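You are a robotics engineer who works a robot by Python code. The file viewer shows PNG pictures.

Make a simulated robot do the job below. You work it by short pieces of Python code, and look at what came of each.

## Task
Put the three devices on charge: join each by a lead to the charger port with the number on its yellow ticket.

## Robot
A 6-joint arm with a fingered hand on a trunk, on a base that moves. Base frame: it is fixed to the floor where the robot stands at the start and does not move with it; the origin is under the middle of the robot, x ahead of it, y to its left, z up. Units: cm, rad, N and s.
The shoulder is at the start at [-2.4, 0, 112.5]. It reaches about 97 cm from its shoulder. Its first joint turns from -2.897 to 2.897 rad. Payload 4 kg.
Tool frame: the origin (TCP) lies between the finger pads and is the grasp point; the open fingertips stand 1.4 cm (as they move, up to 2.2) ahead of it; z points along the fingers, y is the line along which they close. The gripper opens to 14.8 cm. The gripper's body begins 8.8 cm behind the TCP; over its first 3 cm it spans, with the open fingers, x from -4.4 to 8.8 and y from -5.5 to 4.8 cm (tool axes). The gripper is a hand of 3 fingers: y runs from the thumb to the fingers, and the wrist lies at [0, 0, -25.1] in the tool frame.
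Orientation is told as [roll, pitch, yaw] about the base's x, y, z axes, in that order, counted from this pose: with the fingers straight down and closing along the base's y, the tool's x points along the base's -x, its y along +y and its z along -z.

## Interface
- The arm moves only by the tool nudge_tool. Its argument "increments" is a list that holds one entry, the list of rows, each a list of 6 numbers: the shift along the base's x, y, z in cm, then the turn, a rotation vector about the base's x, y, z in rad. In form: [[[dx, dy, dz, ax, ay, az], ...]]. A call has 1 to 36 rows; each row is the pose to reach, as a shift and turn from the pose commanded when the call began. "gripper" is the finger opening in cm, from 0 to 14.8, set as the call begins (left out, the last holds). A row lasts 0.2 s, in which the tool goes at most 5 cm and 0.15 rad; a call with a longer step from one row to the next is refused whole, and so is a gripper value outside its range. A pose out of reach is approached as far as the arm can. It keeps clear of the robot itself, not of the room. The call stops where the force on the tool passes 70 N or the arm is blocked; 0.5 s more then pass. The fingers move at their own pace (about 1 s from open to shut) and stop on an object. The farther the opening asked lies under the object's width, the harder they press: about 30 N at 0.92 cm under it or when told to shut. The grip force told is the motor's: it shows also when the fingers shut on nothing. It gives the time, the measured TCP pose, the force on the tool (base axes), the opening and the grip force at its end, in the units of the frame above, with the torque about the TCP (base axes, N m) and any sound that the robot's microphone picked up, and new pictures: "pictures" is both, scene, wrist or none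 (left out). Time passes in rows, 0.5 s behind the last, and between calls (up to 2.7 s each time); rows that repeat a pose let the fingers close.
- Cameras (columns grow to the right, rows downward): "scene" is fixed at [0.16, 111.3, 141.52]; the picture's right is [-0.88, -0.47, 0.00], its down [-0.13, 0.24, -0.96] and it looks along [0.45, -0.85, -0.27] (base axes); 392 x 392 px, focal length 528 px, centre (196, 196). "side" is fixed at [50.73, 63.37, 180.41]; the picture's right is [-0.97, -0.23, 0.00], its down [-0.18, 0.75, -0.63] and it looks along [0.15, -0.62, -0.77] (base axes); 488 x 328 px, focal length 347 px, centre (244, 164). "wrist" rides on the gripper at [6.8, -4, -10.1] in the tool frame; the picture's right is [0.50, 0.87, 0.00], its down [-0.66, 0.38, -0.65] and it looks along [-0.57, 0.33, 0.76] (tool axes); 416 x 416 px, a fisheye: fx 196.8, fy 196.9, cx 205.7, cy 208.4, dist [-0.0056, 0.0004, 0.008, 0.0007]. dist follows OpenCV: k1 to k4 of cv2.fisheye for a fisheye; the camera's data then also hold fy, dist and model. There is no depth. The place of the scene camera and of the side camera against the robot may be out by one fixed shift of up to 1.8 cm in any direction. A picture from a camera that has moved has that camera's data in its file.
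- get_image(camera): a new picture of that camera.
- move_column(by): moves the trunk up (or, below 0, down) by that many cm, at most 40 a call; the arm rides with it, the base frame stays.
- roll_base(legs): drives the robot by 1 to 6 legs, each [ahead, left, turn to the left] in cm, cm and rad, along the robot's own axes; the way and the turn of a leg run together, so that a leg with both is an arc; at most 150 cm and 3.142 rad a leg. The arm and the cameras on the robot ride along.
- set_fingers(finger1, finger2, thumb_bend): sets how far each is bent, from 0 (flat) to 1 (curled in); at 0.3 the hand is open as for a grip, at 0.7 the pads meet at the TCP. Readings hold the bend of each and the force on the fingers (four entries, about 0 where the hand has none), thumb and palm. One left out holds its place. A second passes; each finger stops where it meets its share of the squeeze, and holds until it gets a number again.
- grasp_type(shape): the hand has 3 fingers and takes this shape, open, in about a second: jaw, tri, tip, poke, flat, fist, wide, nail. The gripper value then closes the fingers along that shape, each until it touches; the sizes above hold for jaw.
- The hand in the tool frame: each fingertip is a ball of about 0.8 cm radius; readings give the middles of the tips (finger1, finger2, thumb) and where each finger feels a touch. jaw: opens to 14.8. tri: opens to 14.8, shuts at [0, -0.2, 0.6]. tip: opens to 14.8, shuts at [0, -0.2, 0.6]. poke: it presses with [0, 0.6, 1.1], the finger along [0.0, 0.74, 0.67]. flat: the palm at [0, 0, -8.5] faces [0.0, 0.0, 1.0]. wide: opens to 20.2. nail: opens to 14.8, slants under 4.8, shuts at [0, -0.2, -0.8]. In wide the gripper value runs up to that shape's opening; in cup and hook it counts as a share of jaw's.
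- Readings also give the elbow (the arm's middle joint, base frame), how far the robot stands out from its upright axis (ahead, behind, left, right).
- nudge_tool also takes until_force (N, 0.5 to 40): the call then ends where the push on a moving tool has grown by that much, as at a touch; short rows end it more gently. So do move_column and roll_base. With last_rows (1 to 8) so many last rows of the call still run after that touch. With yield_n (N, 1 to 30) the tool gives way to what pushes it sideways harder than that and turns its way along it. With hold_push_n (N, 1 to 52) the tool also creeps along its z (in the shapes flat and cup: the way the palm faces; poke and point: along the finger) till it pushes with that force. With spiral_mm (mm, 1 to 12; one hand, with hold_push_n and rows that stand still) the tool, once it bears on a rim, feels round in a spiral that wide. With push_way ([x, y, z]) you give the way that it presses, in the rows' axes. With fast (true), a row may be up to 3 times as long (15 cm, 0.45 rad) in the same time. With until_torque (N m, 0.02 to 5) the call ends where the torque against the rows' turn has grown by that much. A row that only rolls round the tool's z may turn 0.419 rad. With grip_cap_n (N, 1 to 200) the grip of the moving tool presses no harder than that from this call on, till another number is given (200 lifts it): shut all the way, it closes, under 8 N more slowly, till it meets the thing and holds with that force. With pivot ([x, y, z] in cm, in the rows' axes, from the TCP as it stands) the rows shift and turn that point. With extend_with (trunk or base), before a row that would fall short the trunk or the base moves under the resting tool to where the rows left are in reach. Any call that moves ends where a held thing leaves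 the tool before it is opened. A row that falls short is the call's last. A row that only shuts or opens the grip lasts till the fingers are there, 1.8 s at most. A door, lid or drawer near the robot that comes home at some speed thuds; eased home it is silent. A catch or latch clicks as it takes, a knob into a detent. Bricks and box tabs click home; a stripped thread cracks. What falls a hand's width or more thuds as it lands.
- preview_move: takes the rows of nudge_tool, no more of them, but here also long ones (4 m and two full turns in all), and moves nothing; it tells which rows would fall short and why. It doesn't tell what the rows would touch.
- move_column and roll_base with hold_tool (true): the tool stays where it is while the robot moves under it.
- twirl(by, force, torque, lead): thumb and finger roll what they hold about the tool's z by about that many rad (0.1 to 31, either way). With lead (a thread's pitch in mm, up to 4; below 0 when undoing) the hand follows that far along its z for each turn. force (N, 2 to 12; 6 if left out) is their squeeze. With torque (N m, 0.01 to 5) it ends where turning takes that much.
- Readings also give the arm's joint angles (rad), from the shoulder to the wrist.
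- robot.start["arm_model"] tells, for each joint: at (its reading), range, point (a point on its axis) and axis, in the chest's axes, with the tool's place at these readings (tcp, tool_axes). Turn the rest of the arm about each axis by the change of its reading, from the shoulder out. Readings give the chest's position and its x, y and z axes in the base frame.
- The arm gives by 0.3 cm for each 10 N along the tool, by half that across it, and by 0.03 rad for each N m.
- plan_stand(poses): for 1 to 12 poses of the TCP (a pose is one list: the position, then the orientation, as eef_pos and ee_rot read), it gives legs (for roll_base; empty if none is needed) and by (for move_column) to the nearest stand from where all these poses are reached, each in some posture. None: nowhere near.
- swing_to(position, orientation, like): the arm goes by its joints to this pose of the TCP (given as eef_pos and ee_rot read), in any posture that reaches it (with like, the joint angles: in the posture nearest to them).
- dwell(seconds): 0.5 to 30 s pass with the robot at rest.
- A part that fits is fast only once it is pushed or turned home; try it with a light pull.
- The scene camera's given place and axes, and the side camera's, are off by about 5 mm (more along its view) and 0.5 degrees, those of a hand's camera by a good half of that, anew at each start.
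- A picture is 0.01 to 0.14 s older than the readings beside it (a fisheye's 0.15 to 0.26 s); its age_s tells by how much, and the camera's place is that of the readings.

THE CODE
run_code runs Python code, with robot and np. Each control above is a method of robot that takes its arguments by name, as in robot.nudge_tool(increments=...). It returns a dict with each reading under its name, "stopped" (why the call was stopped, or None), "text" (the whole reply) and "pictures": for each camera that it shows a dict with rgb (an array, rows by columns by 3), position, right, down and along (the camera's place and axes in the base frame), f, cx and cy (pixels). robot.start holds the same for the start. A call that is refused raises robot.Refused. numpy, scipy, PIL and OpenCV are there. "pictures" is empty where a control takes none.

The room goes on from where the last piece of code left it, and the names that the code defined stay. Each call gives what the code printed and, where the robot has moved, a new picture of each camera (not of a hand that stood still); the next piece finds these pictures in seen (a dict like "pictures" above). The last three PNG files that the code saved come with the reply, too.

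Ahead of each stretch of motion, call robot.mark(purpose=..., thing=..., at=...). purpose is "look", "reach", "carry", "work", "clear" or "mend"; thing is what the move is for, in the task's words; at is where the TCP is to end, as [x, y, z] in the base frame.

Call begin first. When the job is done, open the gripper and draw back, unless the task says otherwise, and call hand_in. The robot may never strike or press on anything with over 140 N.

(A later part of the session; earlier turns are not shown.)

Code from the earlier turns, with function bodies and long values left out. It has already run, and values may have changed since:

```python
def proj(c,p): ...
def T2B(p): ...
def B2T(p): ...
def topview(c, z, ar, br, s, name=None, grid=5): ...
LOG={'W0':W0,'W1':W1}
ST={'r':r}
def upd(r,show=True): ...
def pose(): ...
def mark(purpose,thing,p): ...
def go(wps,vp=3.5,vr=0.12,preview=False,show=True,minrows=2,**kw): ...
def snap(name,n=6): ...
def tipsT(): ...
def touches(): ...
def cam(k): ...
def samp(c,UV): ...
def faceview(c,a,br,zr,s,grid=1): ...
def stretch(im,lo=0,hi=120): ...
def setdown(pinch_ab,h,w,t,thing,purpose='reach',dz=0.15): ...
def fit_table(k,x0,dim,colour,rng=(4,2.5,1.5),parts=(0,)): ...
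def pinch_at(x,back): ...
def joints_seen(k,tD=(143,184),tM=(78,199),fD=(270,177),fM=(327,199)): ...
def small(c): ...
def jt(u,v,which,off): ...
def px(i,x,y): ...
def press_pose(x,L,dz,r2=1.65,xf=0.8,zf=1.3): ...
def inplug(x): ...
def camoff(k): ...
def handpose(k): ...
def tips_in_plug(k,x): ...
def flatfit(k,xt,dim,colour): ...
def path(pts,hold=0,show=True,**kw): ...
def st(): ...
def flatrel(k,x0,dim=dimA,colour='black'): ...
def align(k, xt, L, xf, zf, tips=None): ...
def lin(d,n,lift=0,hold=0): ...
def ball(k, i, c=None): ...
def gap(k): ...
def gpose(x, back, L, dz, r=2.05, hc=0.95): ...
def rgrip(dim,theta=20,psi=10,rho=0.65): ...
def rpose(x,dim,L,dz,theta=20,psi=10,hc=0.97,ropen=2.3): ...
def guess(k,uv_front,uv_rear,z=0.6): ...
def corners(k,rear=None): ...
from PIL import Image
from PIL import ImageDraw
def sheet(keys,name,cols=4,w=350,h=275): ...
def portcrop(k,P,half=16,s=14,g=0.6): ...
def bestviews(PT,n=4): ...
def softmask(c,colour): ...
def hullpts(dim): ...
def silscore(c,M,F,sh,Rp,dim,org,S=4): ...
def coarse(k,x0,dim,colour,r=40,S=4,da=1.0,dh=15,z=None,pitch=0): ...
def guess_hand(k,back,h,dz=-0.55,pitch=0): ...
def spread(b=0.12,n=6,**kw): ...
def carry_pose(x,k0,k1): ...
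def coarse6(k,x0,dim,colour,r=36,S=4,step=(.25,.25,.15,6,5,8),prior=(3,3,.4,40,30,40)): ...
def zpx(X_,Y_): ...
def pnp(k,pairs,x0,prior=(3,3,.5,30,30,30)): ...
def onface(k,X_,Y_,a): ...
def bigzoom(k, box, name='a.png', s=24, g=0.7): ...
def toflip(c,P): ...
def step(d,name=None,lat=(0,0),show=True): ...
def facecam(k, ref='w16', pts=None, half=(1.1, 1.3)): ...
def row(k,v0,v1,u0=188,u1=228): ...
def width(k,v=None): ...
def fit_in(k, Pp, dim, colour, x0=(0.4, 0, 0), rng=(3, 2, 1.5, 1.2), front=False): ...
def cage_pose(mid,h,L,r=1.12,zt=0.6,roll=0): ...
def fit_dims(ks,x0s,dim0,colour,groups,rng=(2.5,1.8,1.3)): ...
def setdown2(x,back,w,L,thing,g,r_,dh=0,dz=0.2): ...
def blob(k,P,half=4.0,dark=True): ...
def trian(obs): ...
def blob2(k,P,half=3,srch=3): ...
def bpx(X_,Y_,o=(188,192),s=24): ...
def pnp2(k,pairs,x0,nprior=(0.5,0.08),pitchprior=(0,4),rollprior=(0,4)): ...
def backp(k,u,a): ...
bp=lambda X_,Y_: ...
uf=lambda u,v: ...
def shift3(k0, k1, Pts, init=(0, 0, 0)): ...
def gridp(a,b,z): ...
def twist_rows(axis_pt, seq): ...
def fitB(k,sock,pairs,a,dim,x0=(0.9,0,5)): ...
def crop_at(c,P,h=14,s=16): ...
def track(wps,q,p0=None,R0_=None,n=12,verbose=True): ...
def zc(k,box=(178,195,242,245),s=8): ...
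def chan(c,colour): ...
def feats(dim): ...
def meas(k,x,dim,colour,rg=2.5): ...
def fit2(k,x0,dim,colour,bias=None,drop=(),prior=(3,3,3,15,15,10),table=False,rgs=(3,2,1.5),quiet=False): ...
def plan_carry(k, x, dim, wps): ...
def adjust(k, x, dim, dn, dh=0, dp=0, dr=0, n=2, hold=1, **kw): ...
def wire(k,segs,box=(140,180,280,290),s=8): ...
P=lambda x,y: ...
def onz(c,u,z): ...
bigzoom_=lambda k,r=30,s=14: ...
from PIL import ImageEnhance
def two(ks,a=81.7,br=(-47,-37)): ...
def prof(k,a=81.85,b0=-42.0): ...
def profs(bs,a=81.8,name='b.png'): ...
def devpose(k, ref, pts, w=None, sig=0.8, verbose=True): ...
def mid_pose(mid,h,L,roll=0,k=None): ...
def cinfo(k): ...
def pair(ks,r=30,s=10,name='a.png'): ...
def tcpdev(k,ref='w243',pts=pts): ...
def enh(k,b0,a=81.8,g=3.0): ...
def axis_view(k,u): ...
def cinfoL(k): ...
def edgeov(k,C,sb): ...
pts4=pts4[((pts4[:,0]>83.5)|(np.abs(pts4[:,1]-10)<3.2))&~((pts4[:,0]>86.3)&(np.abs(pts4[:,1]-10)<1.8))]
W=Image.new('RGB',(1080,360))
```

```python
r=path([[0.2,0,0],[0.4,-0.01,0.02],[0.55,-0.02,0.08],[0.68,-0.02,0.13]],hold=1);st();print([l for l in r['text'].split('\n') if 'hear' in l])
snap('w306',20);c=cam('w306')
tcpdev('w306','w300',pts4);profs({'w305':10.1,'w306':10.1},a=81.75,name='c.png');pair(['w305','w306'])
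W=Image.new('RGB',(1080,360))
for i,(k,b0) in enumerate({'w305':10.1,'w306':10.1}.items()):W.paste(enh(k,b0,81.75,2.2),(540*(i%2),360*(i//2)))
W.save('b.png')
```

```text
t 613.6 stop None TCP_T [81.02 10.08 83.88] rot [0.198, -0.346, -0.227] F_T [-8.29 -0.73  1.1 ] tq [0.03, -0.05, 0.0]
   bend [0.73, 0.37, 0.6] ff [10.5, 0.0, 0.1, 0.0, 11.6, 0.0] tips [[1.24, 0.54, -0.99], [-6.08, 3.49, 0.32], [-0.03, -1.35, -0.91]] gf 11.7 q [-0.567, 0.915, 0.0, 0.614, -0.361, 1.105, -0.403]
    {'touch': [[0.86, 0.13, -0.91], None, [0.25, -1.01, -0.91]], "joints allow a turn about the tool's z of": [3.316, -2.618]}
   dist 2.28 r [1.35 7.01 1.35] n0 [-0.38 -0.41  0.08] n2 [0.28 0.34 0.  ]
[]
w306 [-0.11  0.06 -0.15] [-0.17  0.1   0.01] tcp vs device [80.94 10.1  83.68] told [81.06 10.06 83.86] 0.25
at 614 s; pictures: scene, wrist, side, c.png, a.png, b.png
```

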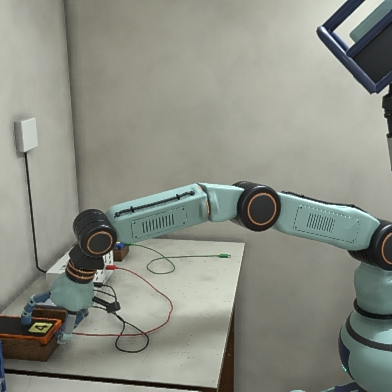

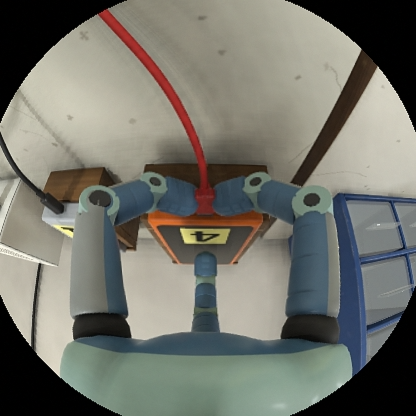

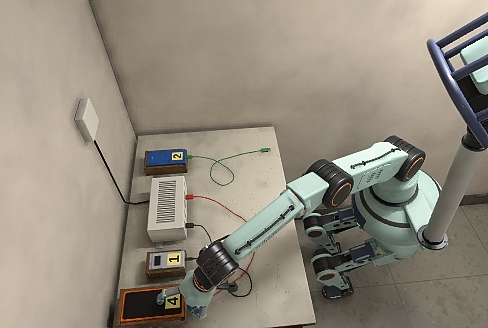

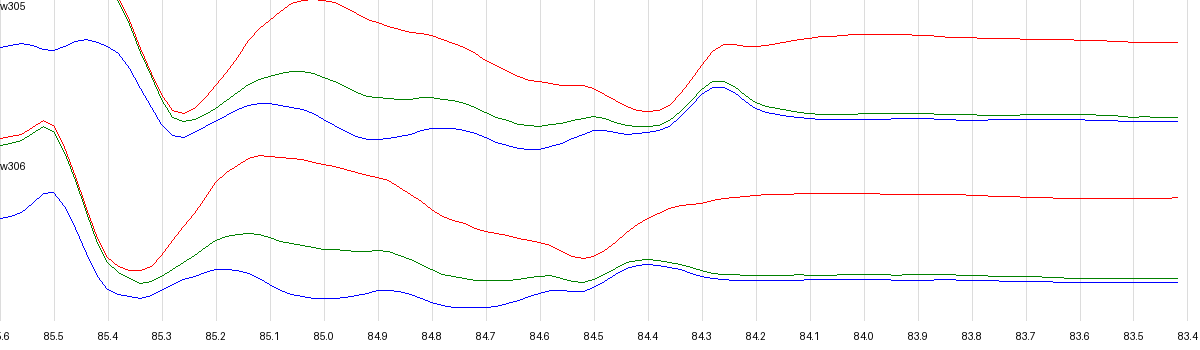

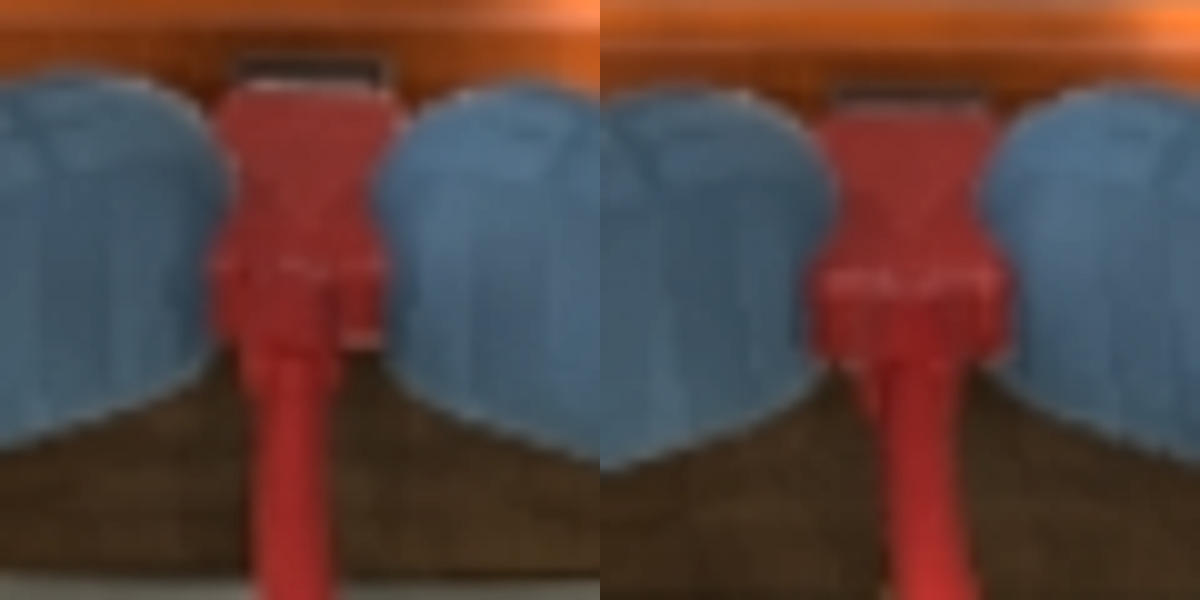

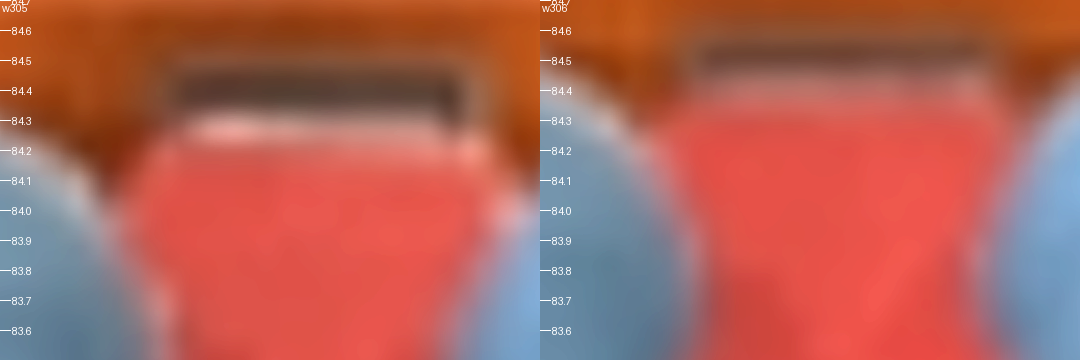

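```python
r=path([[0.14,0.0,0.02],[0.27,0.0,0.04],[0.4,0.0,0.05]],hold=1);st();print([l for l in r['text'].split('\n') if 'hear' in l])
snap('w307',20);c=cam('w307')
tcpdev('w307','w300',pts4);profs({'w306':10.1,'w307':10.1},a=81.75,name='c.png');pair(['w306','w307'])
W=Image.new('RGB',(1080,360))
for i,(k,b0) in enumerate({'w306':10.1,'w307':10.1}.items()):W.paste(enh(k,b0,81.75,2.2),(540*(i%2),360*(i//2)))
W.save('b.png')
```

```text
t 614.5 stop None TCP_T [81.38  9.99 83.92] rot [0.2, -0.346, -0.227] F_T [-10.66  -0.23  -0.5 ] tq [0.02, -0.11, 0.01]
   bend [0.73, 0.37, 0.6] ff [10.6, 0.0, 0.1, 0.0, 11.8, 0.1] tips [[1.31, 0.49, -0.97], [-6.08, 3.49, 0.32], [-0.03, -1.35, -0.91]] gf 11.0 q [-0.565, 0.935, 0.0, 0.571, -0.356, 1.126, -0.415]
    {'touch': [[0.97, 0.05, -1.1], None, [0.31, -0.95, -0.88]], "joints allow a turn about the tool's z of": [3.316, -2.443]}
   dist 2.28 r [1.4  7.01 1.35] n0 [-0.34 -0.44 -0.13] n2 [0.34 0.4  0.03]
[]
w307 [0.   0.1  0.01] [-0.19  0.18 -0.06] tcp vs device [81.33 10.13 83.82] told [81.35 10.06 83.86] 0.28
at 615 s; pictures: scene, wrist, side, c.png, a.png, b.png
```

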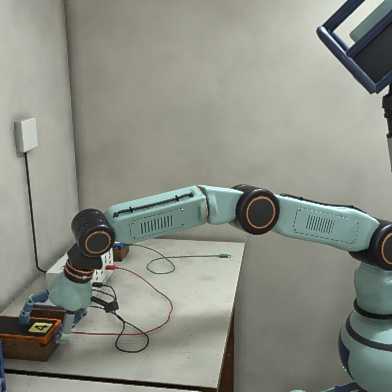

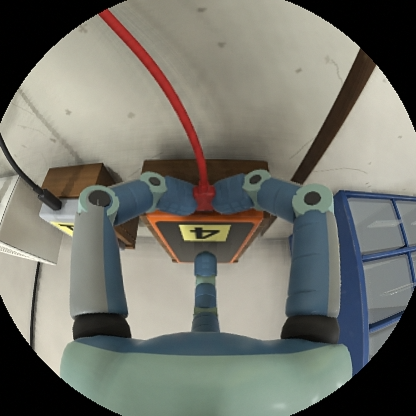

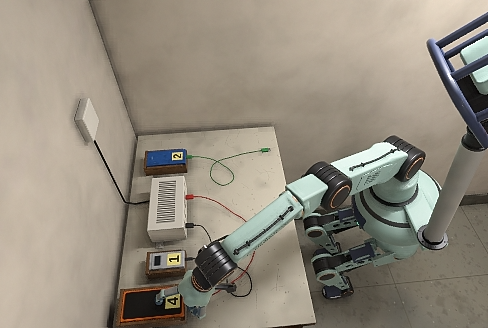

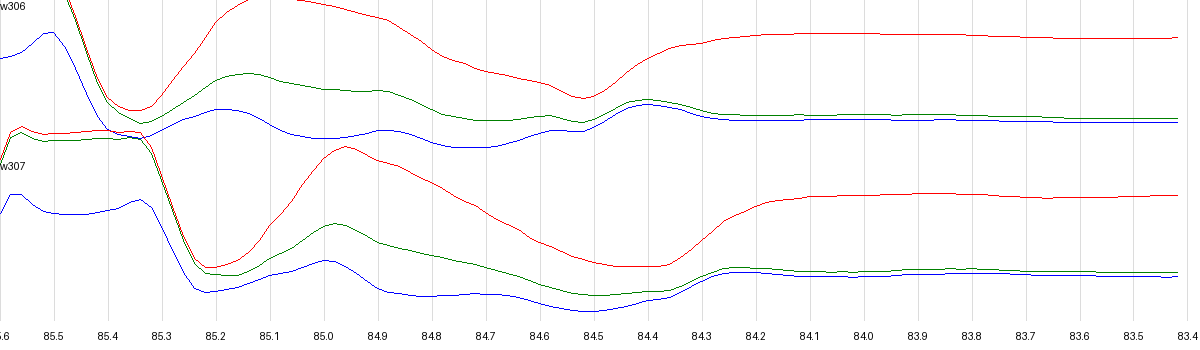

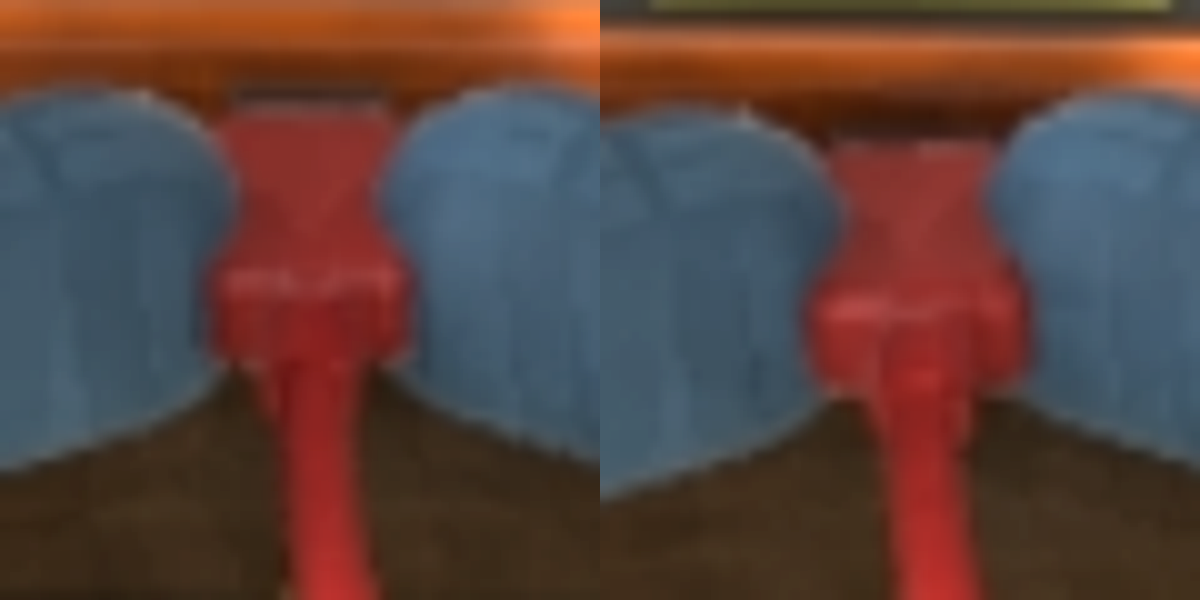

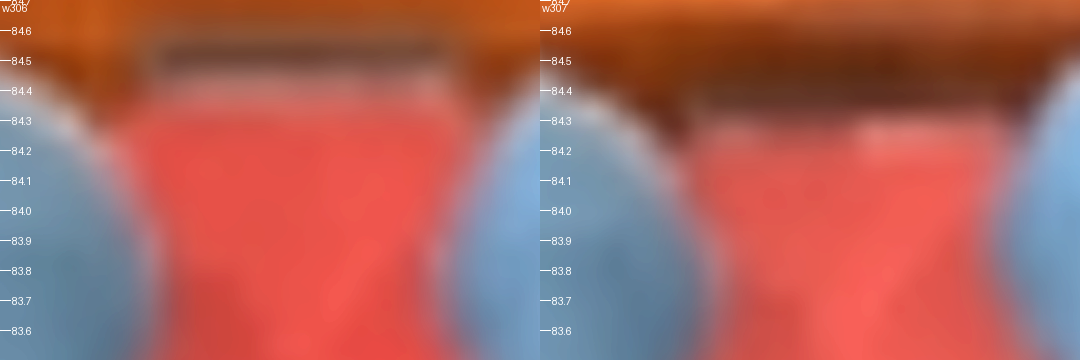

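```python
upd(ST['r']); print(tipsT(), touches())
from PIL import Image
Image.fromarray(LOG['w307']['rgb'].astype(np.uint8)).resize((1040,1040),Image.BICUBIC).save('/tmp/a.png')
```

```text
t 614.5 stop None TCP_T [81.38  9.99 83.92] rot [0.2, -0.346, -0.227] F_T [-10.66  -0.23  -0.5 ] tq [0.02, -0.11, 0.01]
   bend [0.73, 0.37, 0.6] ff [10.6, 0.0, 0.1, 0.0, 11.8, 0.1] tips [[1.31, 0.49, -0.97], [-6.08, 3.49, 0.32], [-0.03, -1.35, -0.91]] gf 11.0 q [-0.565, 0.935, 0.0, 0.571, -0.356, 1.126, -0.415]
    {'touch': [[0.97, 0.05, -1.1], None, [0.31, -0.95, -0.88]], "joints allow a turn about the tool's z of": [3.316, -2.443]}
[[80.18 11.07 84.46]
 [87.96  9.97 86.34]
 [80.42  8.81 84.52]] [[80.2, 10.52, 84.61], None, [80.35, 9.33, 84.45]]
at 615 s; pictures: a.png
```

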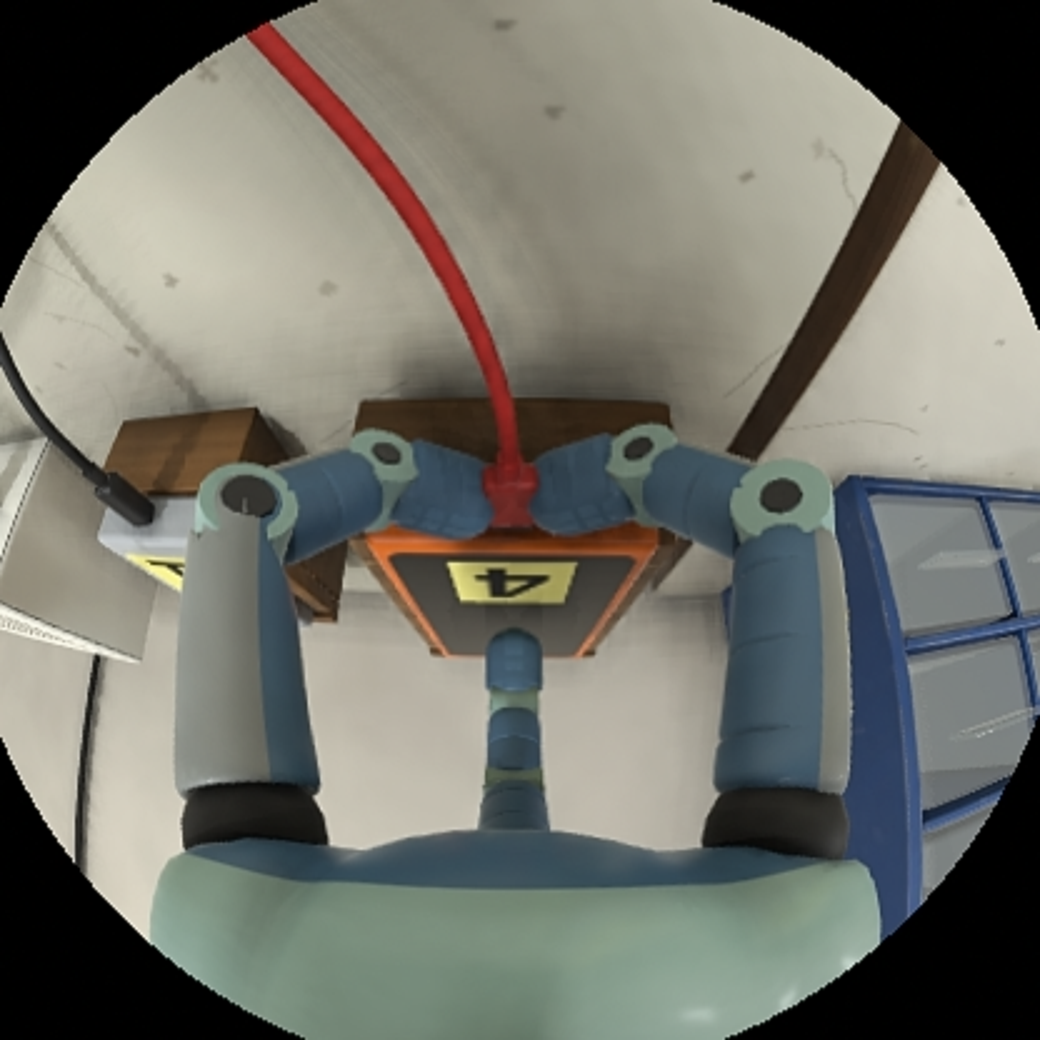

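```python
pair(['w303','w305','w307'],r=24,s=9,name='a.png')
for k in ['w303','w304','w305','w306','w307']:
    try: tcpdev(k,'w300',pts4)
    except Exception as e: print(k,e)
    print(LOG[k]['tips'].tolist())
```

```text
w303 [-0.03  0.09 -0.07] [-0.26  0.03  0.12] tcp vs device [80.63 10.14 83.72] told [80.67 10.05 83.81] 0.2
[[1.12, 0.77, -0.94], [-6.08, 3.49, 0.32], [-0.02, -1.43, -0.98]]
w304 [ 0.12  0.1  -0.01] [-0.29  0.07  0.11] tcp vs device [80.81 10.17 83.79] told [80.71 10.08 83.83] 0.23
[[1.06, 0.59, -0.94], [-6.08, 3.49, 0.32], [-0.02, -1.43, -0.98]]
w305 [-0.02  0.14 -0.13] [-0.29 -0.05  0.1 ] tcp vs device [80.61 10.13 83.61] told [80.63 10.   83.75] 0.18
[[1.07, 0.69, -0.87], [-6.08, 3.49, 0.32], [-0.04, -1.42, -0.82]]
w306 [-0.11  0.06 -0.15] [-0.17  0.1   0.01] tcp vs device [80.94 10.1  83.68] told [81.06 10.06 83.86] 0.25
[[1.24, 0.54, -0.99], [-6.08, 3.49, 0.32], [-0.03, -1.35, -0.91]]
w307 [0.   0.1  0.01] [-0.19  0.18 -0.06] tcp vs device [81.33 10.13 83.82] told [81.35 10.06 83.86] 0.28
[[1.31, 0.49, -0.97], [-6.08, 3.49, 0.32], [-0.03, -1.35, -0.91]]
at 615 s; pictures: a.png
```

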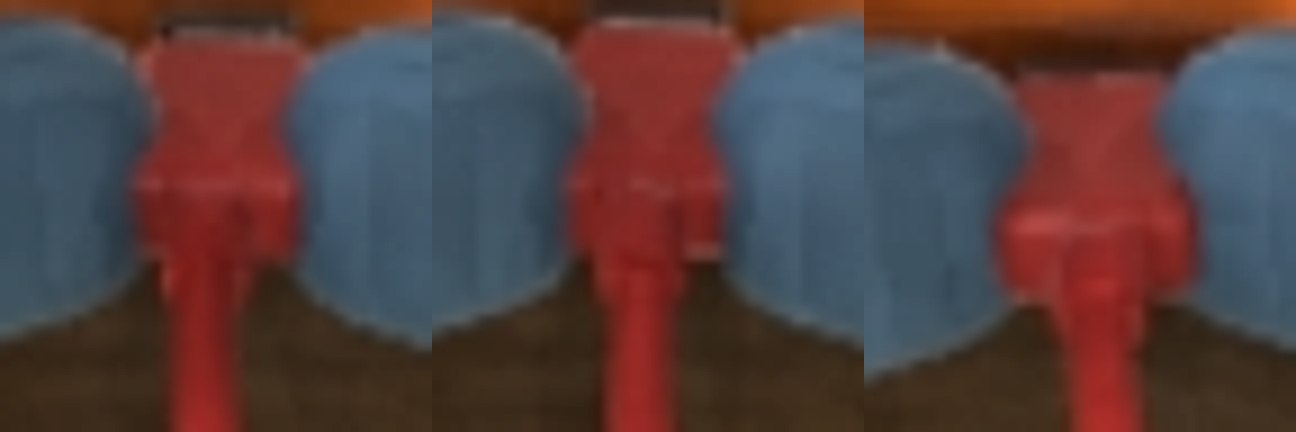

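```python
robot.mark(purpose='work',thing='red lead, small plug into device 4',at=[float(v) for v in T2B([81.7,10.0,83.92])])
r=step(0.33,'w308')
print(tipsT(),touches())
tcpdev('w308','w300',pts4)
pair(['w305','w307','w308'],r=24,s=9,name='a.png')
```

```text
t 615.3 None TCP [81.8   9.96 84.06] F [-8.44  0.38 -0.2 ] mean [-8.44  0.38 -0.2 ] ff [10.9, 0.1, 0.0, 0.1, 10.9, 0.1] [1.38, 0.4, -0.97] [-0.03, -1.35, -0.91] []
[[80.51 11.   84.56]
 [88.39  9.94 86.48]
 [80.85  8.78 84.66]] [[80.55, 10.52, 84.53], None, [80.74, 9.22, 84.61]]
w308 [ 0.01  0.13 -0.17] [-0.31 -0.05  0.04] tcp vs device [81.72 10.07 83.83] told [81.72  9.96 84.02] 0.31
at 615 s; pictures: scene, wrist, side, a.png
```

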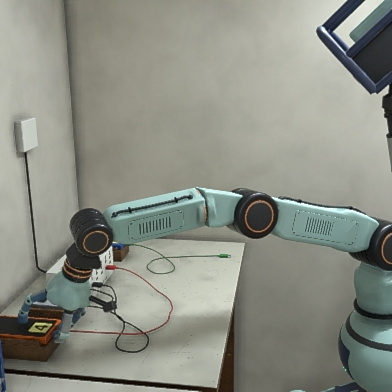

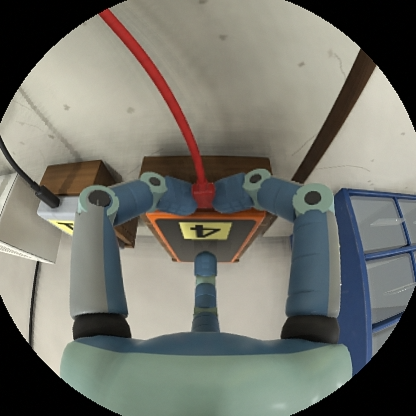

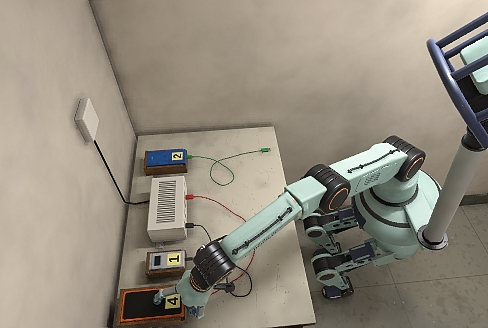

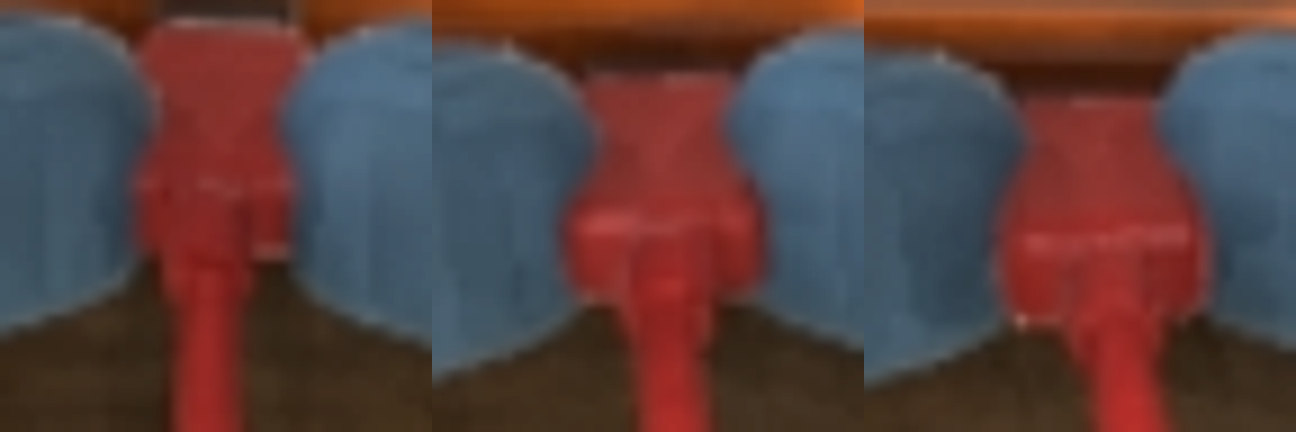

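```python
ks=[k for k in LOG if k.startswith('w') and k[1:].isdigit() and 255<=int(k[1:])<=300]
for k in ks:
    c=LOG[k]
    try:
        print(k,B2T(c['tcp']).round(2),c['tips'].tolist(), B2T(c['tcp']+c['tips']@c['R'].T).round(2).tolist())
    except Exception as e: print(k,e)
```

```text
w255 [ 82.46 -29.77  88.07] [[1.08, 0.8, -0.87], [-0.84, 0.41, -1.19], [0.02, -1.45, -0.9]] [[80.97, -29.53, 88.6], [82.71, -29.61, 89.55], [82.59, -31.41, 88.53]]
w256 [ 82.13 -30.15  88.87] [[1.06, 0.73, -0.76], [-0.49, 0.36, -1.25], [0.0, -1.3, -0.75]] [[80.71, -29.92, 89.3], [82.06, -30.12, 90.26], [82.28, -31.59, 89.24]]
w257 [ 76.49 -41.9   84.55] [[1.14, 0.75, -0.85], [-0.65, 0.29, -1.21], [0.07, -1.36, -0.8]] [[75.56, -40.68, 85.03], [76.57, -41.97, 85.95], [75.47, -43.04, 84.93]]
w258 [ 76.5  -41.88  84.56] [[1.07, 0.65, -0.92], [-6.23, 3.64, 0.23], [0.01, -1.31, -0.72]] [[75.55, -40.78, 85.11], [83.03, -41.86, 87.63], [75.58, -43.01, 84.9]]
w259 [ 79.71 -41.87  84.03] [[1.07, 0.65, -0.92], [-6.23, 3.64, 0.23], [0.01, -1.31, -0.72]] [[78.8, -40.76, 84.62], [86.46, -41.79, 86.59], [78.82, -42.99, 84.46]]
w260 [ 80.29 -42.14  83.8 ] [[1.07, 0.65, -0.92], [-6.23, 3.64, 0.23], [0.01, -1.31, -0.72]] [[79.38, -41.03, 84.39], [87.04, -42.07, 86.37], [79.4, -43.26, 84.23]]
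w261 [ 80.71 -41.98  83.96] [[1.17, 0.58, -0.91], [-6.23, 3.64, 0.23], [0.01, -1.31, -0.72]] [[79.69, -40.88, 84.5], [87.45, -41.9, 86.54], [79.82, -43.1, 84.39]]
w262 [ 80.81 -42.07  83.86] [[1.17, 0.58, -0.91], [-6.23, 3.64, 0.23], [-0.04, -1.42, -0.82]] [[79.8, -40.97, 84.4], [87.56, -42.01, 86.43], [79.87, -43.31, 84.38]]
w263 [ 80.81 -42.07  83.86] [[1.17, 0.58, -0.91], [-6.23, 3.64, 0.23], [-0.04, -1.42, -0.82]] [[79.8, -40.97, 84.4], [87.56, -42.01, 86.43], [79.87, -43.31, 84.38]]
w264 [ 80.67 -42.04  83.78] [[1.29, 0.73, -0.88], [-6.23, 3.64, 0.23], [0.02, -1.24, -0.83]] [[79.63, -40.75, 84.27], [87.41, -41.96, 86.36], [79.76, -43.09, 84.32]]
w265 [ 80.82 -42.09  83.7 ] [[1.26, 0.49, -0.85], [-6.23, 3.64, 0.23], [0.08, -1.45, -0.8]] [[79.71, -41.03, 84.14], [87.56, -42.01, 86.27], [79.77, -43.3, 84.16]]
w266 [ 81.05 -42.06  83.9 ] [[1.26, 0.49, -0.85], [-6.23, 3.64, 0.23], [0.08, -1.45, -0.8]] [[79.95, -40.99, 84.34], [87.8, -41.99, 86.45], [80.01, -43.26, 84.36]]
w267 [ 81.38 -41.96  83.92] [[1.31, 0.39, -0.88], [-6.23, 3.64, 0.23], [0.08, -1.45, -0.8]] [[80.18, -40.96, 84.35], [88.14, -41.89, 86.46], [80.34, -43.16, 84.38]]
w268 [ 81.87 -41.99  83.92] [[1.41, 0.24, -0.89], [-6.23, 3.64, 0.23], [0.08, -1.45, -0.8]] [[80.51, -41.07, 84.3], [88.62, -41.92, 86.48], [80.82, -43.19, 84.38]]
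w269 [ 81.77 -41.86  83.91] [[2.77, 1.66, -0.16], [-7.12, 4.12, 0.2], [-0.01, -3.99, 0.31]] [[80.27, -39.05, 83.39], [89.44, -41.81, 86.91], [80.05, -45.34, 82.93]]
w270 [ 78.14 -42.18  84.55] [[3.9, 2.27, 0.55], [-8.61, 4.98, -0.3], [0.11, -4.5, 0.57]] [[76.44, -38.26, 83.0], [86.81, -42.2, 89.44], [76.31, -46.01, 82.97]]
w271 [ 78.55 -42.19  84.58] [[0.67, 0.37, 0.48], [-8.61, 4.98, -0.3], [0.0, -0.7, 0.56]] [[78.43, -41.54, 83.97], [87.23, -42.21, 89.45], [78.5, -42.8, 83.92]]
w272 [ 78.45 -41.91  85.  ] [[1.45, 0.8, 0.56], [-8.61, 4.98, -0.3], [0.0, -1.63, 0.56]] [[77.95, -40.49, 84.1], [87.12, -41.92, 89.88], [77.98, -43.32, 84.13]]
w273 [ 78.3  -41.78  84.98] [[0.69, 0.64, 0.51], [-8.61, 4.98, -0.3], [0.0, -0.92, 0.59]] [[78.29, -40.89, 84.4], [86.97, -41.8, 89.86], [78.16, -42.58, 84.25]]
w274 [ 78.3  -41.96  84.94] [[0.6, 0.28, 0.45], [-8.61, 4.98, -0.3], [0.01, -0.85, 0.55]] [[78.18, -41.41, 84.36], [86.98, -41.97, 89.82], [78.17, -42.69, 84.25]]
w275 [ 78.56 -41.92  84.9 ] [[0.72, 0.2, 0.49], [-8.61, 4.98, -0.3], [-0.04, -0.5, 0.49]] [[78.32, -41.38, 84.22], [87.29, -41.95, 89.68], [78.59, -42.37, 84.37]]
w276 [ 78.5  -41.89  84.91] [[2.3, 1.34, 0.6], [-8.61, 4.98, -0.3], [0.01, -2.66, 0.54]] [[77.62, -39.57, 83.76], [87.18, -41.91, 89.78], [77.55, -44.18, 83.82]]
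w277 [ 80.22 -41.98  84.97] [[1.69, 1.05, 0.56], [-8.61, 4.98, -0.3], [0.06, -1.85, 0.46]] [[79.65, -40.23, 84.03], [88.85, -41.93, 89.92], [79.58, -43.56, 84.11]]
w278 [ 80.05 -42.19  84.72] [[1.18, 0.95, 0.98], [-8.61, 4.98, -0.3], [0.0, -0.94, 0.62]] [[80.03, -40.78, 83.6], [88.69, -42.14, 89.66], [79.93, -43.01, 83.95]]
w279 [ 80.27 -42.3   84.88] [[1.33, 0.99, 1.06], [-8.61, 4.98, -0.3], [-0.05, -0.82, 0.35]] [[80.18, -40.77, 83.64], [88.93, -42.27, 89.78], [80.11, -43.03, 84.4]]
w280 [ 80.57 -42.16  85.03] [[0.98, 0.75, 0.59], [-8.61, 4.98, -0.3], [-0.01, -1.18, 0.65]] [[80.43, -41.02, 84.28], [89.2, -42.09, 89.98], [80.37, -43.19, 84.19]]
w281 [ 80.7  -42.05  83.79] [[0.53, 0.65, 0.23], [-8.61, 4.98, -0.3], [0.01, -1.04, 0.64]] [[80.69, -41.23, 83.52], [89.34, -41.99, 88.74], [80.54, -42.95, 82.98]]
w282 [ 80.71 -42.04  83.25] [[0.58, 0.61, 0.16], [-8.61, 4.98, -0.3], [0.01, -1.04, 0.64]] [[80.61, -41.22, 83.01], [89.34, -41.97, 88.2], [80.55, -42.93, 82.44]]
w283 [ 79.24 -41.49  84.79] [[3.21, 1.88, 0.61], [-8.61, 4.98, -0.3], [0.0, -3.43, 0.59]] [[78.23, -38.15, 83.36], [87.68, -42.23, 90.0], [77.79, -44.34, 83.41]]
w284 [ 79.24 -41.48  84.79] [[1.71, 0.98, -0.91], [-1.76, 0.91, -0.84], [-0.01, -2.11, -0.76]] [[78.08, -39.67, 85.09], [80.53, -41.69, 86.5], [77.8, -43.19, 84.92]]
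w285 [ 80.95 -41.76  84.61] [[1.71, 0.98, -0.91], [-1.76, 0.91, -0.84], [-0.01, -2.11, -0.76]] [[79.79, -39.95, 84.92], [82.26, -41.97, 86.31], [79.52, -43.48, 84.76]]
w286 [ 80.92 -41.71  84.59] [[1.06, 0.79, -0.88], [-0.69, 0.38, -1.2], [-0.03, -1.44, -0.89]] [[80.14, -40.43, 85.1], [81.01, -41.74, 86.02], [79.77, -42.88, 85.02]]
w287 [ 80.84 -41.88  84.15] [[1.2, 0.53, -0.97], [-0.69, 0.38, -1.2], [-0.03, -1.44, -0.89]] [[79.65, -40.81, 84.48], [80.78, -41.89, 85.58], [79.75, -43.14, 84.47]]
w288 [ 81.16 -41.98  83.96] [[1.2, 0.53, -0.97], [-0.26, 0.14, -1.47], [-0.03, -1.44, -0.89]] [[79.97, -40.92, 84.3], [80.55, -41.99, 85.33], [80.08, -43.24, 84.28]]
w289 [ 81.47 -41.96  84.04] [[1.27, 0.46, -0.89], [-0.44, 0.11, -1.41], [-0.03, -1.44, -0.89]] [[80.25, -40.92, 84.25], [81.0, -42.08, 85.44], [80.38, -43.22, 84.36]]
w290 [ 81.56 -41.98  84.09] [[1.27, 0.46, -0.89], [-0.44, 0.11, -1.41], [-0.03, -1.44, -0.89]] [[80.34, -40.94, 84.3], [81.09, -42.1, 85.49], [80.48, -43.24, 84.41]]
w291 [ 78.68 -41.36  86.27] [[1.84, 1.07, -0.87], [-1.79, 0.95, -0.77], [0.02, -2.02, -0.8]] [[77.32, -39.5, 86.35], [79.87, -41.43, 88.08], [77.37, -43.09, 86.32]]
w292 [ 50.44 -14.48  82.68] [[1.84, 1.07, -0.87], [-1.79, 0.95, -0.77], [0.02, -2.02, -0.8]] [[48.51, -15.65, 83.14], [50.62, -12.84, 84.09], [52.1, -15.82, 83.08]]
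w293 [ 50.33 -14.16  80.81] [[1.84, 1.07, -0.87], [-1.79, 0.95, -0.77], [0.02, -2.02, -0.8]] [[48.36, -15.26, 81.25], [50.59, -12.57, 82.26], [51.93, -15.59, 81.18]]
w294 [ 50.27 -14.1   80.3 ] [[1.12, 0.86, -0.85], [-0.88, 0.53, -1.15], [-0.05, -1.54, -0.88]] [[48.89, -14.77, 80.9], [50.31, -13.56, 81.74], [51.52, -15.24, 80.85]]
w295 [ 82.51 -11.23  89.22] [[1.2, 0.75, -0.75], [-0.88, 0.53, -1.15], [0.02, -1.64, -0.88]] [[82.74, -9.69, 89.59], [82.81, -11.5, 90.71], [80.71, -11.41, 89.63]]
w296 [ 82.4  -11.35  88.17] [[1.15, 0.72, -0.9], [-0.83, 0.65, -1.13], [0.03, -1.33, -0.86]] [[82.55, -9.81, 88.69], [82.8, -11.54, 89.65], [80.88, -11.44, 88.62]]
w297 [ 82.24 -11.22  89.12] [[1.27, 0.64, -0.85], [-0.77, 0.48, -1.0], [0.07, -1.46, -0.81]] [[82.32, -9.61, 89.53], [82.52, -11.45, 90.42], [80.62, -11.33, 89.49]]
w298 [76.94 10.05 84.45] [[1.27, 0.64, -0.85], [-0.77, 0.48, -1.0], [0.07, -1.46, -0.81]] [[75.86, 11.24, 84.84], [77.29, 10.08, 85.75], [75.87, 8.82, 84.82]]
w299 [76.94 10.01 84.48] [[1.12, 0.77, -0.94], [-5.92, 3.45, 0.28], [0.0, -1.36, -0.9]] [[76.0, 11.25, 85.04], [83.17, 10.03, 87.36], [75.92, 8.84, 84.97]]
w300 [79.73  9.98 83.74] [[1.12, 0.77, -0.94], [-6.08, 3.49, 0.32], [-0.01, -1.17, -0.88]] [[78.83, 11.22, 84.37], [86.32, 9.98, 86.16], [78.86, 8.97, 84.34]]
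at 615 s; pictures: none, as the robot has not moved
```

```python
robot.mark(purpose='mend',thing='red lead, small plug: new grip farther back',at=[float(v) for v in T2B([80.6,10.05,84.4])])
r=step(-0.38)
print(r['contact_force'])
r=upd(robot.set_fingers(finger1=0.5,thumb_bend=0.5));print(tipsT())
snap('w309')
pair(['w307','w308','w309'],r=24,s=9,name='a.png')
```

```text
t 616.0 None TCP [81.67  9.93 83.87] F [-3.1   0.22 -0.1 ] mean [-3.1   0.22 -0.1 ] ff [10.3, 0.0, 0.0, 0.1, 10.5, 0.0] [1.31, 0.61, -0.91] [-0.03, -1.35, -0.91] []
[-3.0, -0.8, -0.1]
t 617.3 stop None TCP_T [81.71  9.94 83.87] rot [0.2, -0.347, -0.227] F_T [ 0.12 -0.25  0.6 ] tq [0.0, 0.02, -0.02]
   bend [0.57, 0.27, 0.5] ff [0.1, 0.0, 0.1, 0.1, 0.1, 0.1] tips [[3.0, 1.75, -0.08], [-7.46, 4.3, 0.14], [-0.01, -4.21, 0.46]] gf 0.0 q [-0.564, 0.941, 0.0, 0.562, -0.356, 1.127, -0.419]
    {'mean force': [-0.5, -0.32, 0.06]}
[[80.1  12.95 83.25]
 [89.7   9.94 87.08]
 [79.95  6.28 82.66]]
at 617 s; pictures: scene, wrist, side, a.png
```

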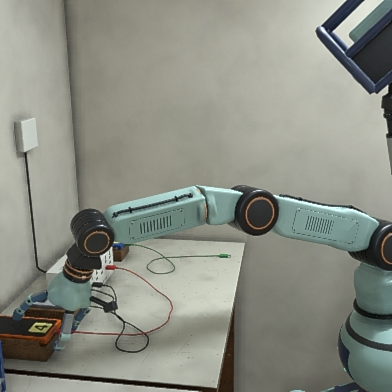

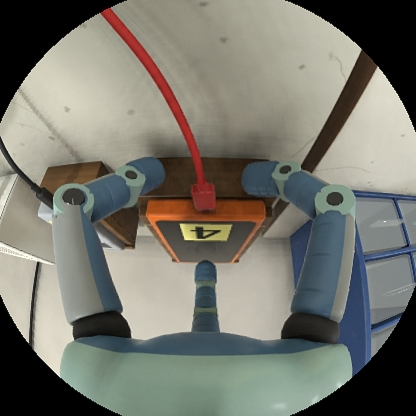

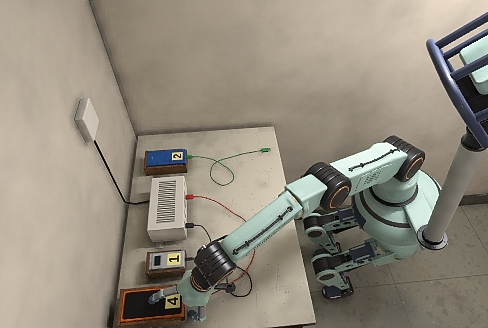

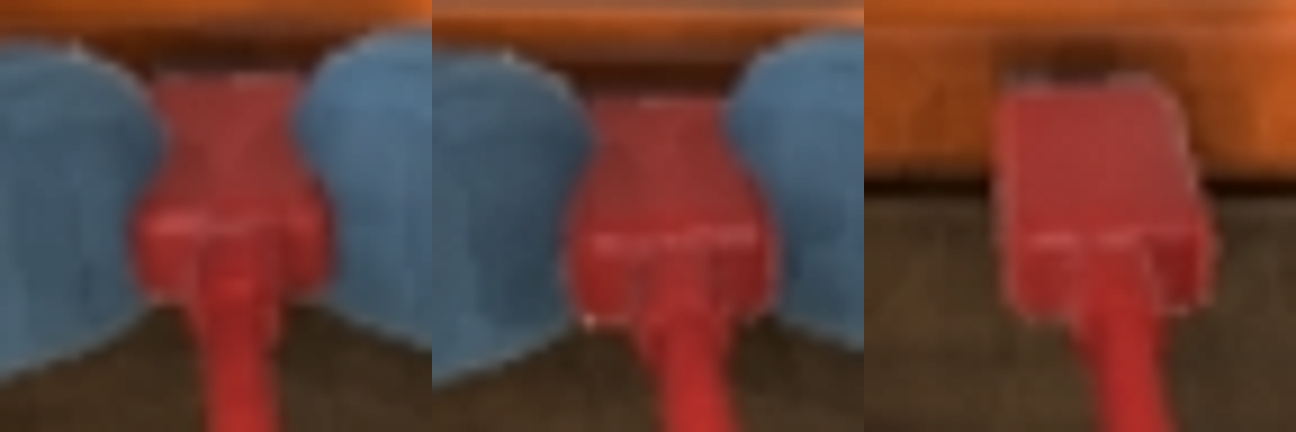

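```python
tcpdev('w309','w300',pts4)
topview(cam('w309'),84.42,(77.5,83),(7.5,12.5),150,'a.png',grid=1)
```

```text
w309 [ 0.04  0.   -0.08] [-0.42  0.    0.07] tcp vs device [81.58 10.04 83.76] told [81.55 10.07 83.86] 0.26
at 617 s; pictures: a.png
```

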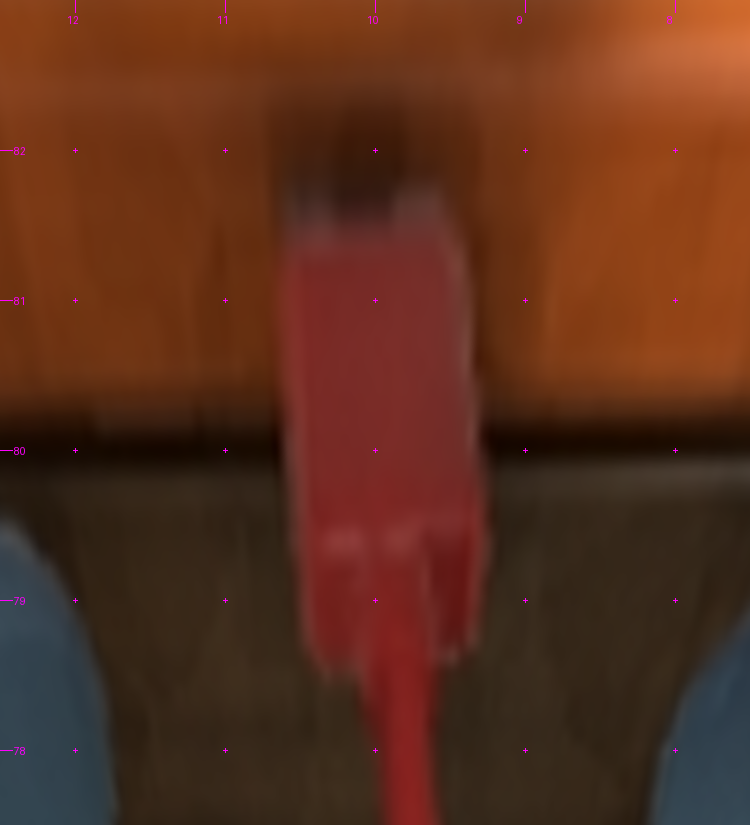

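```python
p1,R1=cage_pose([79.6,9.95,85.0],1,36,r=1.3,zt=-0.8)
p2,R2=cage_pose([79.85,9.95,84.3],1,36,r=1.3,zt=-0.8)
mark('mend','red lead, small plug: new grip farther back',p2)
go([(p1,R1),(p2,R2)],preview=True)
r=go([(p1,R1)],vp=1.0,vr=0.1)
if not r['stopped']:
    d=B2T(p2-pose()[0])
    r=path([d*0.05,d*0.15,d*0.5,d*0.85,d],hold=1,gripper=2.45,grip_cap_n=30)
    print(tipsT(),touches())
    snap('w310');tcpdev('w310','w300',pts4)
    pair(['w309','w310'],r=30,s=10,name='a.png')
    topview(cam('w310'),84.42,(77.5,83),(7.5,12.5),150,'b.png',grid=1)
```

```text
5 every row is in reach
fingertips at the last pose, as now bent (base frame): [[70.8, 38.1, 83.0], [79.8, 38.2, 88.9], [73.1, 31.9, 82.3]]
t 618.8 stop None TCP_T [80.46  9.95 84.88] rot [0.353, -0.532, -0.272] F_T [ 0.59 -1.05  0.  ] tq [-0.02, -0.01, 0.01]
   bend [0.5, 0.15, 0.44] ff [0.1, 0.1, 0.0, 0.0, 0.0, 0.1] tips [[3.88, 2.37, 0.68], [-8.55, 4.97, -0.3], [0.0, -4.4, 0.6]] gf 0.1 q [-0.604, 0.71, 0.0, 1.084, -0.682, 0.714, -0.086]
    {"joints allow a turn about the tool's z of": [2.967, -2.793]}
t 621.9 stop None TCP_T [80.94  9.99 83.89] rot [0.351, -0.532, -0.272] F_T [ 0.04  0.41 -0.4 ] tq [-0.03, 0.0, 0.0]
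   bend [0.69, 0.69, 0.57] ff [0.1, 0.2, 0.0, 0.0, 0.1, 0.1] tips [[1.75, 1.0, -1.0], [-1.69, 0.91, -0.74], [0.02, -2.0, -0.75]] gf 0.0 q [-0.6, 0.728, 0.0, 1.07, -0.681, 0.709, -0.087]
    {"joints allow a turn about the tool's z of": [2.967, -2.793]}
[[79.5  11.7  84.11]
 [82.06  9.94 85.62]
 [79.71  8.24 83.89]] []
w310 [ 0.47  0.14 -0.16] [-0.29 -0.93 -0.27] tcp vs device [81.33 10.11 83.83] told [80.81 10.06 83.82] 0.92
at 622 s; pictures: scene, wrist, side, a.png, b.png
```

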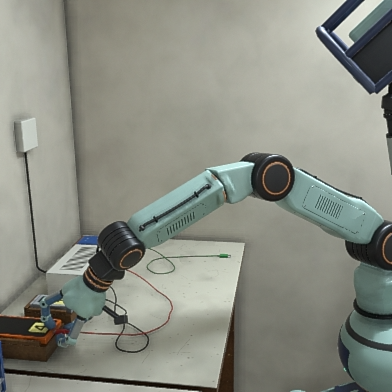

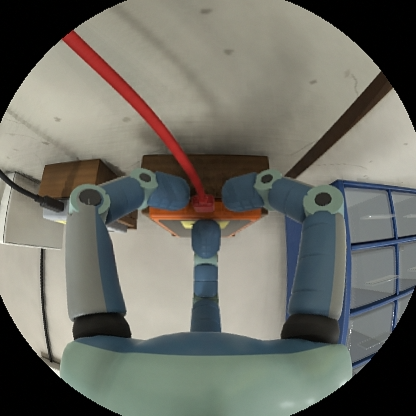

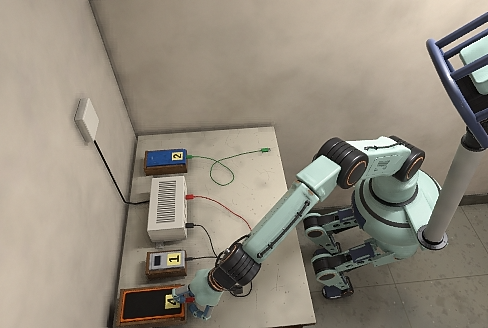

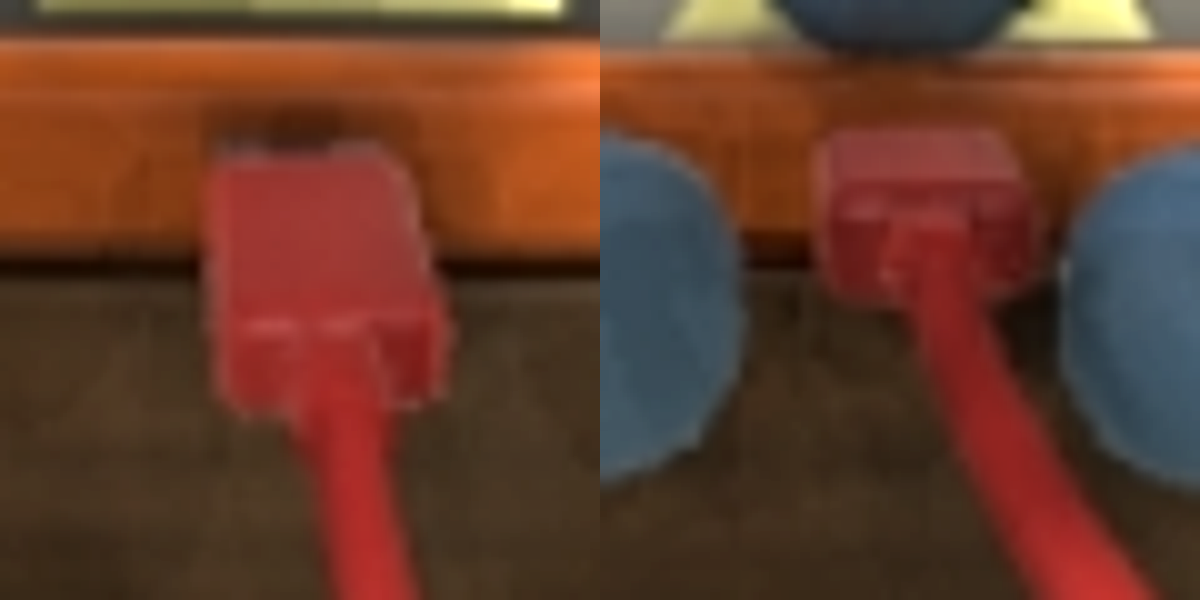

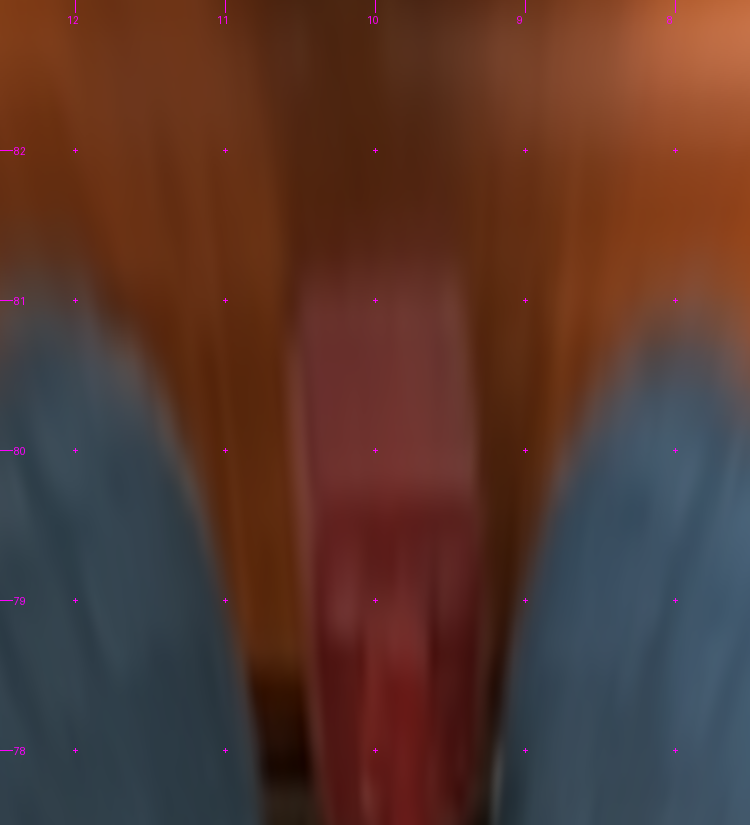

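```python
W=Image.new('RGB',(1400,700))
for i,k in enumerate(['w309','w310']):
    im=faceview(cam(k),79.42,(8.2,11.7),(82.5,86),200,grid=0.5)
    W.paste(ImageEnhance.Brightness(im).enhance(1.4),(700*i,0))
W.save('a.png')
for k in ['w309','w310']:
    p,R=handpose(k);print(k,B2T(p),B2T(p+LOG[k]['tips']@R.T).round(2).tolist(),B2T(cam(k)['position']))
c=cam('w310');p,R=handpose('w310')
s=12;r_=36
im=Image.fromarray(c['rgb'][195-r_:195+r_,206-r_:206+r_]).resize((2*r_*s,2*r_*s),Image.BICUBIC);d=ImageDraw.Draw(im)
for t in LOG['w310']['tips']:
    P=p+R@t;u=(proj(c,P)+.5-[206-r_,195-r_])*s;rad=0.8/np.linalg.norm(P-c['position'])*197*s
    d.ellipse([u[0]-rad,u[1]-rad,u[0]+rad,u[1]+rad],outline='yellow');d.ellipse([u[0]-2,u[1]-2,u[0]+2,u[1]+2],fill='yellow')
im.rotate(180).save('b.png')
pair(['w287','w290'],r=30,s=10,name='c.png')
```

```text
w309 [81.55 10.07 83.86] [[79.94, 13.08, 83.25], [89.54, 10.08, 87.09], [79.8, 6.41, 82.65]] [70.31 10.06 89.77]
w310 [80.81 10.06 83.82] [[79.38, 11.78, 84.04], [81.94, 10.01, 85.54], [79.58, 8.32, 83.83]] [68.53  9.81 87.07]
at 622 s; pictures: a.png, b.png, c.png
```

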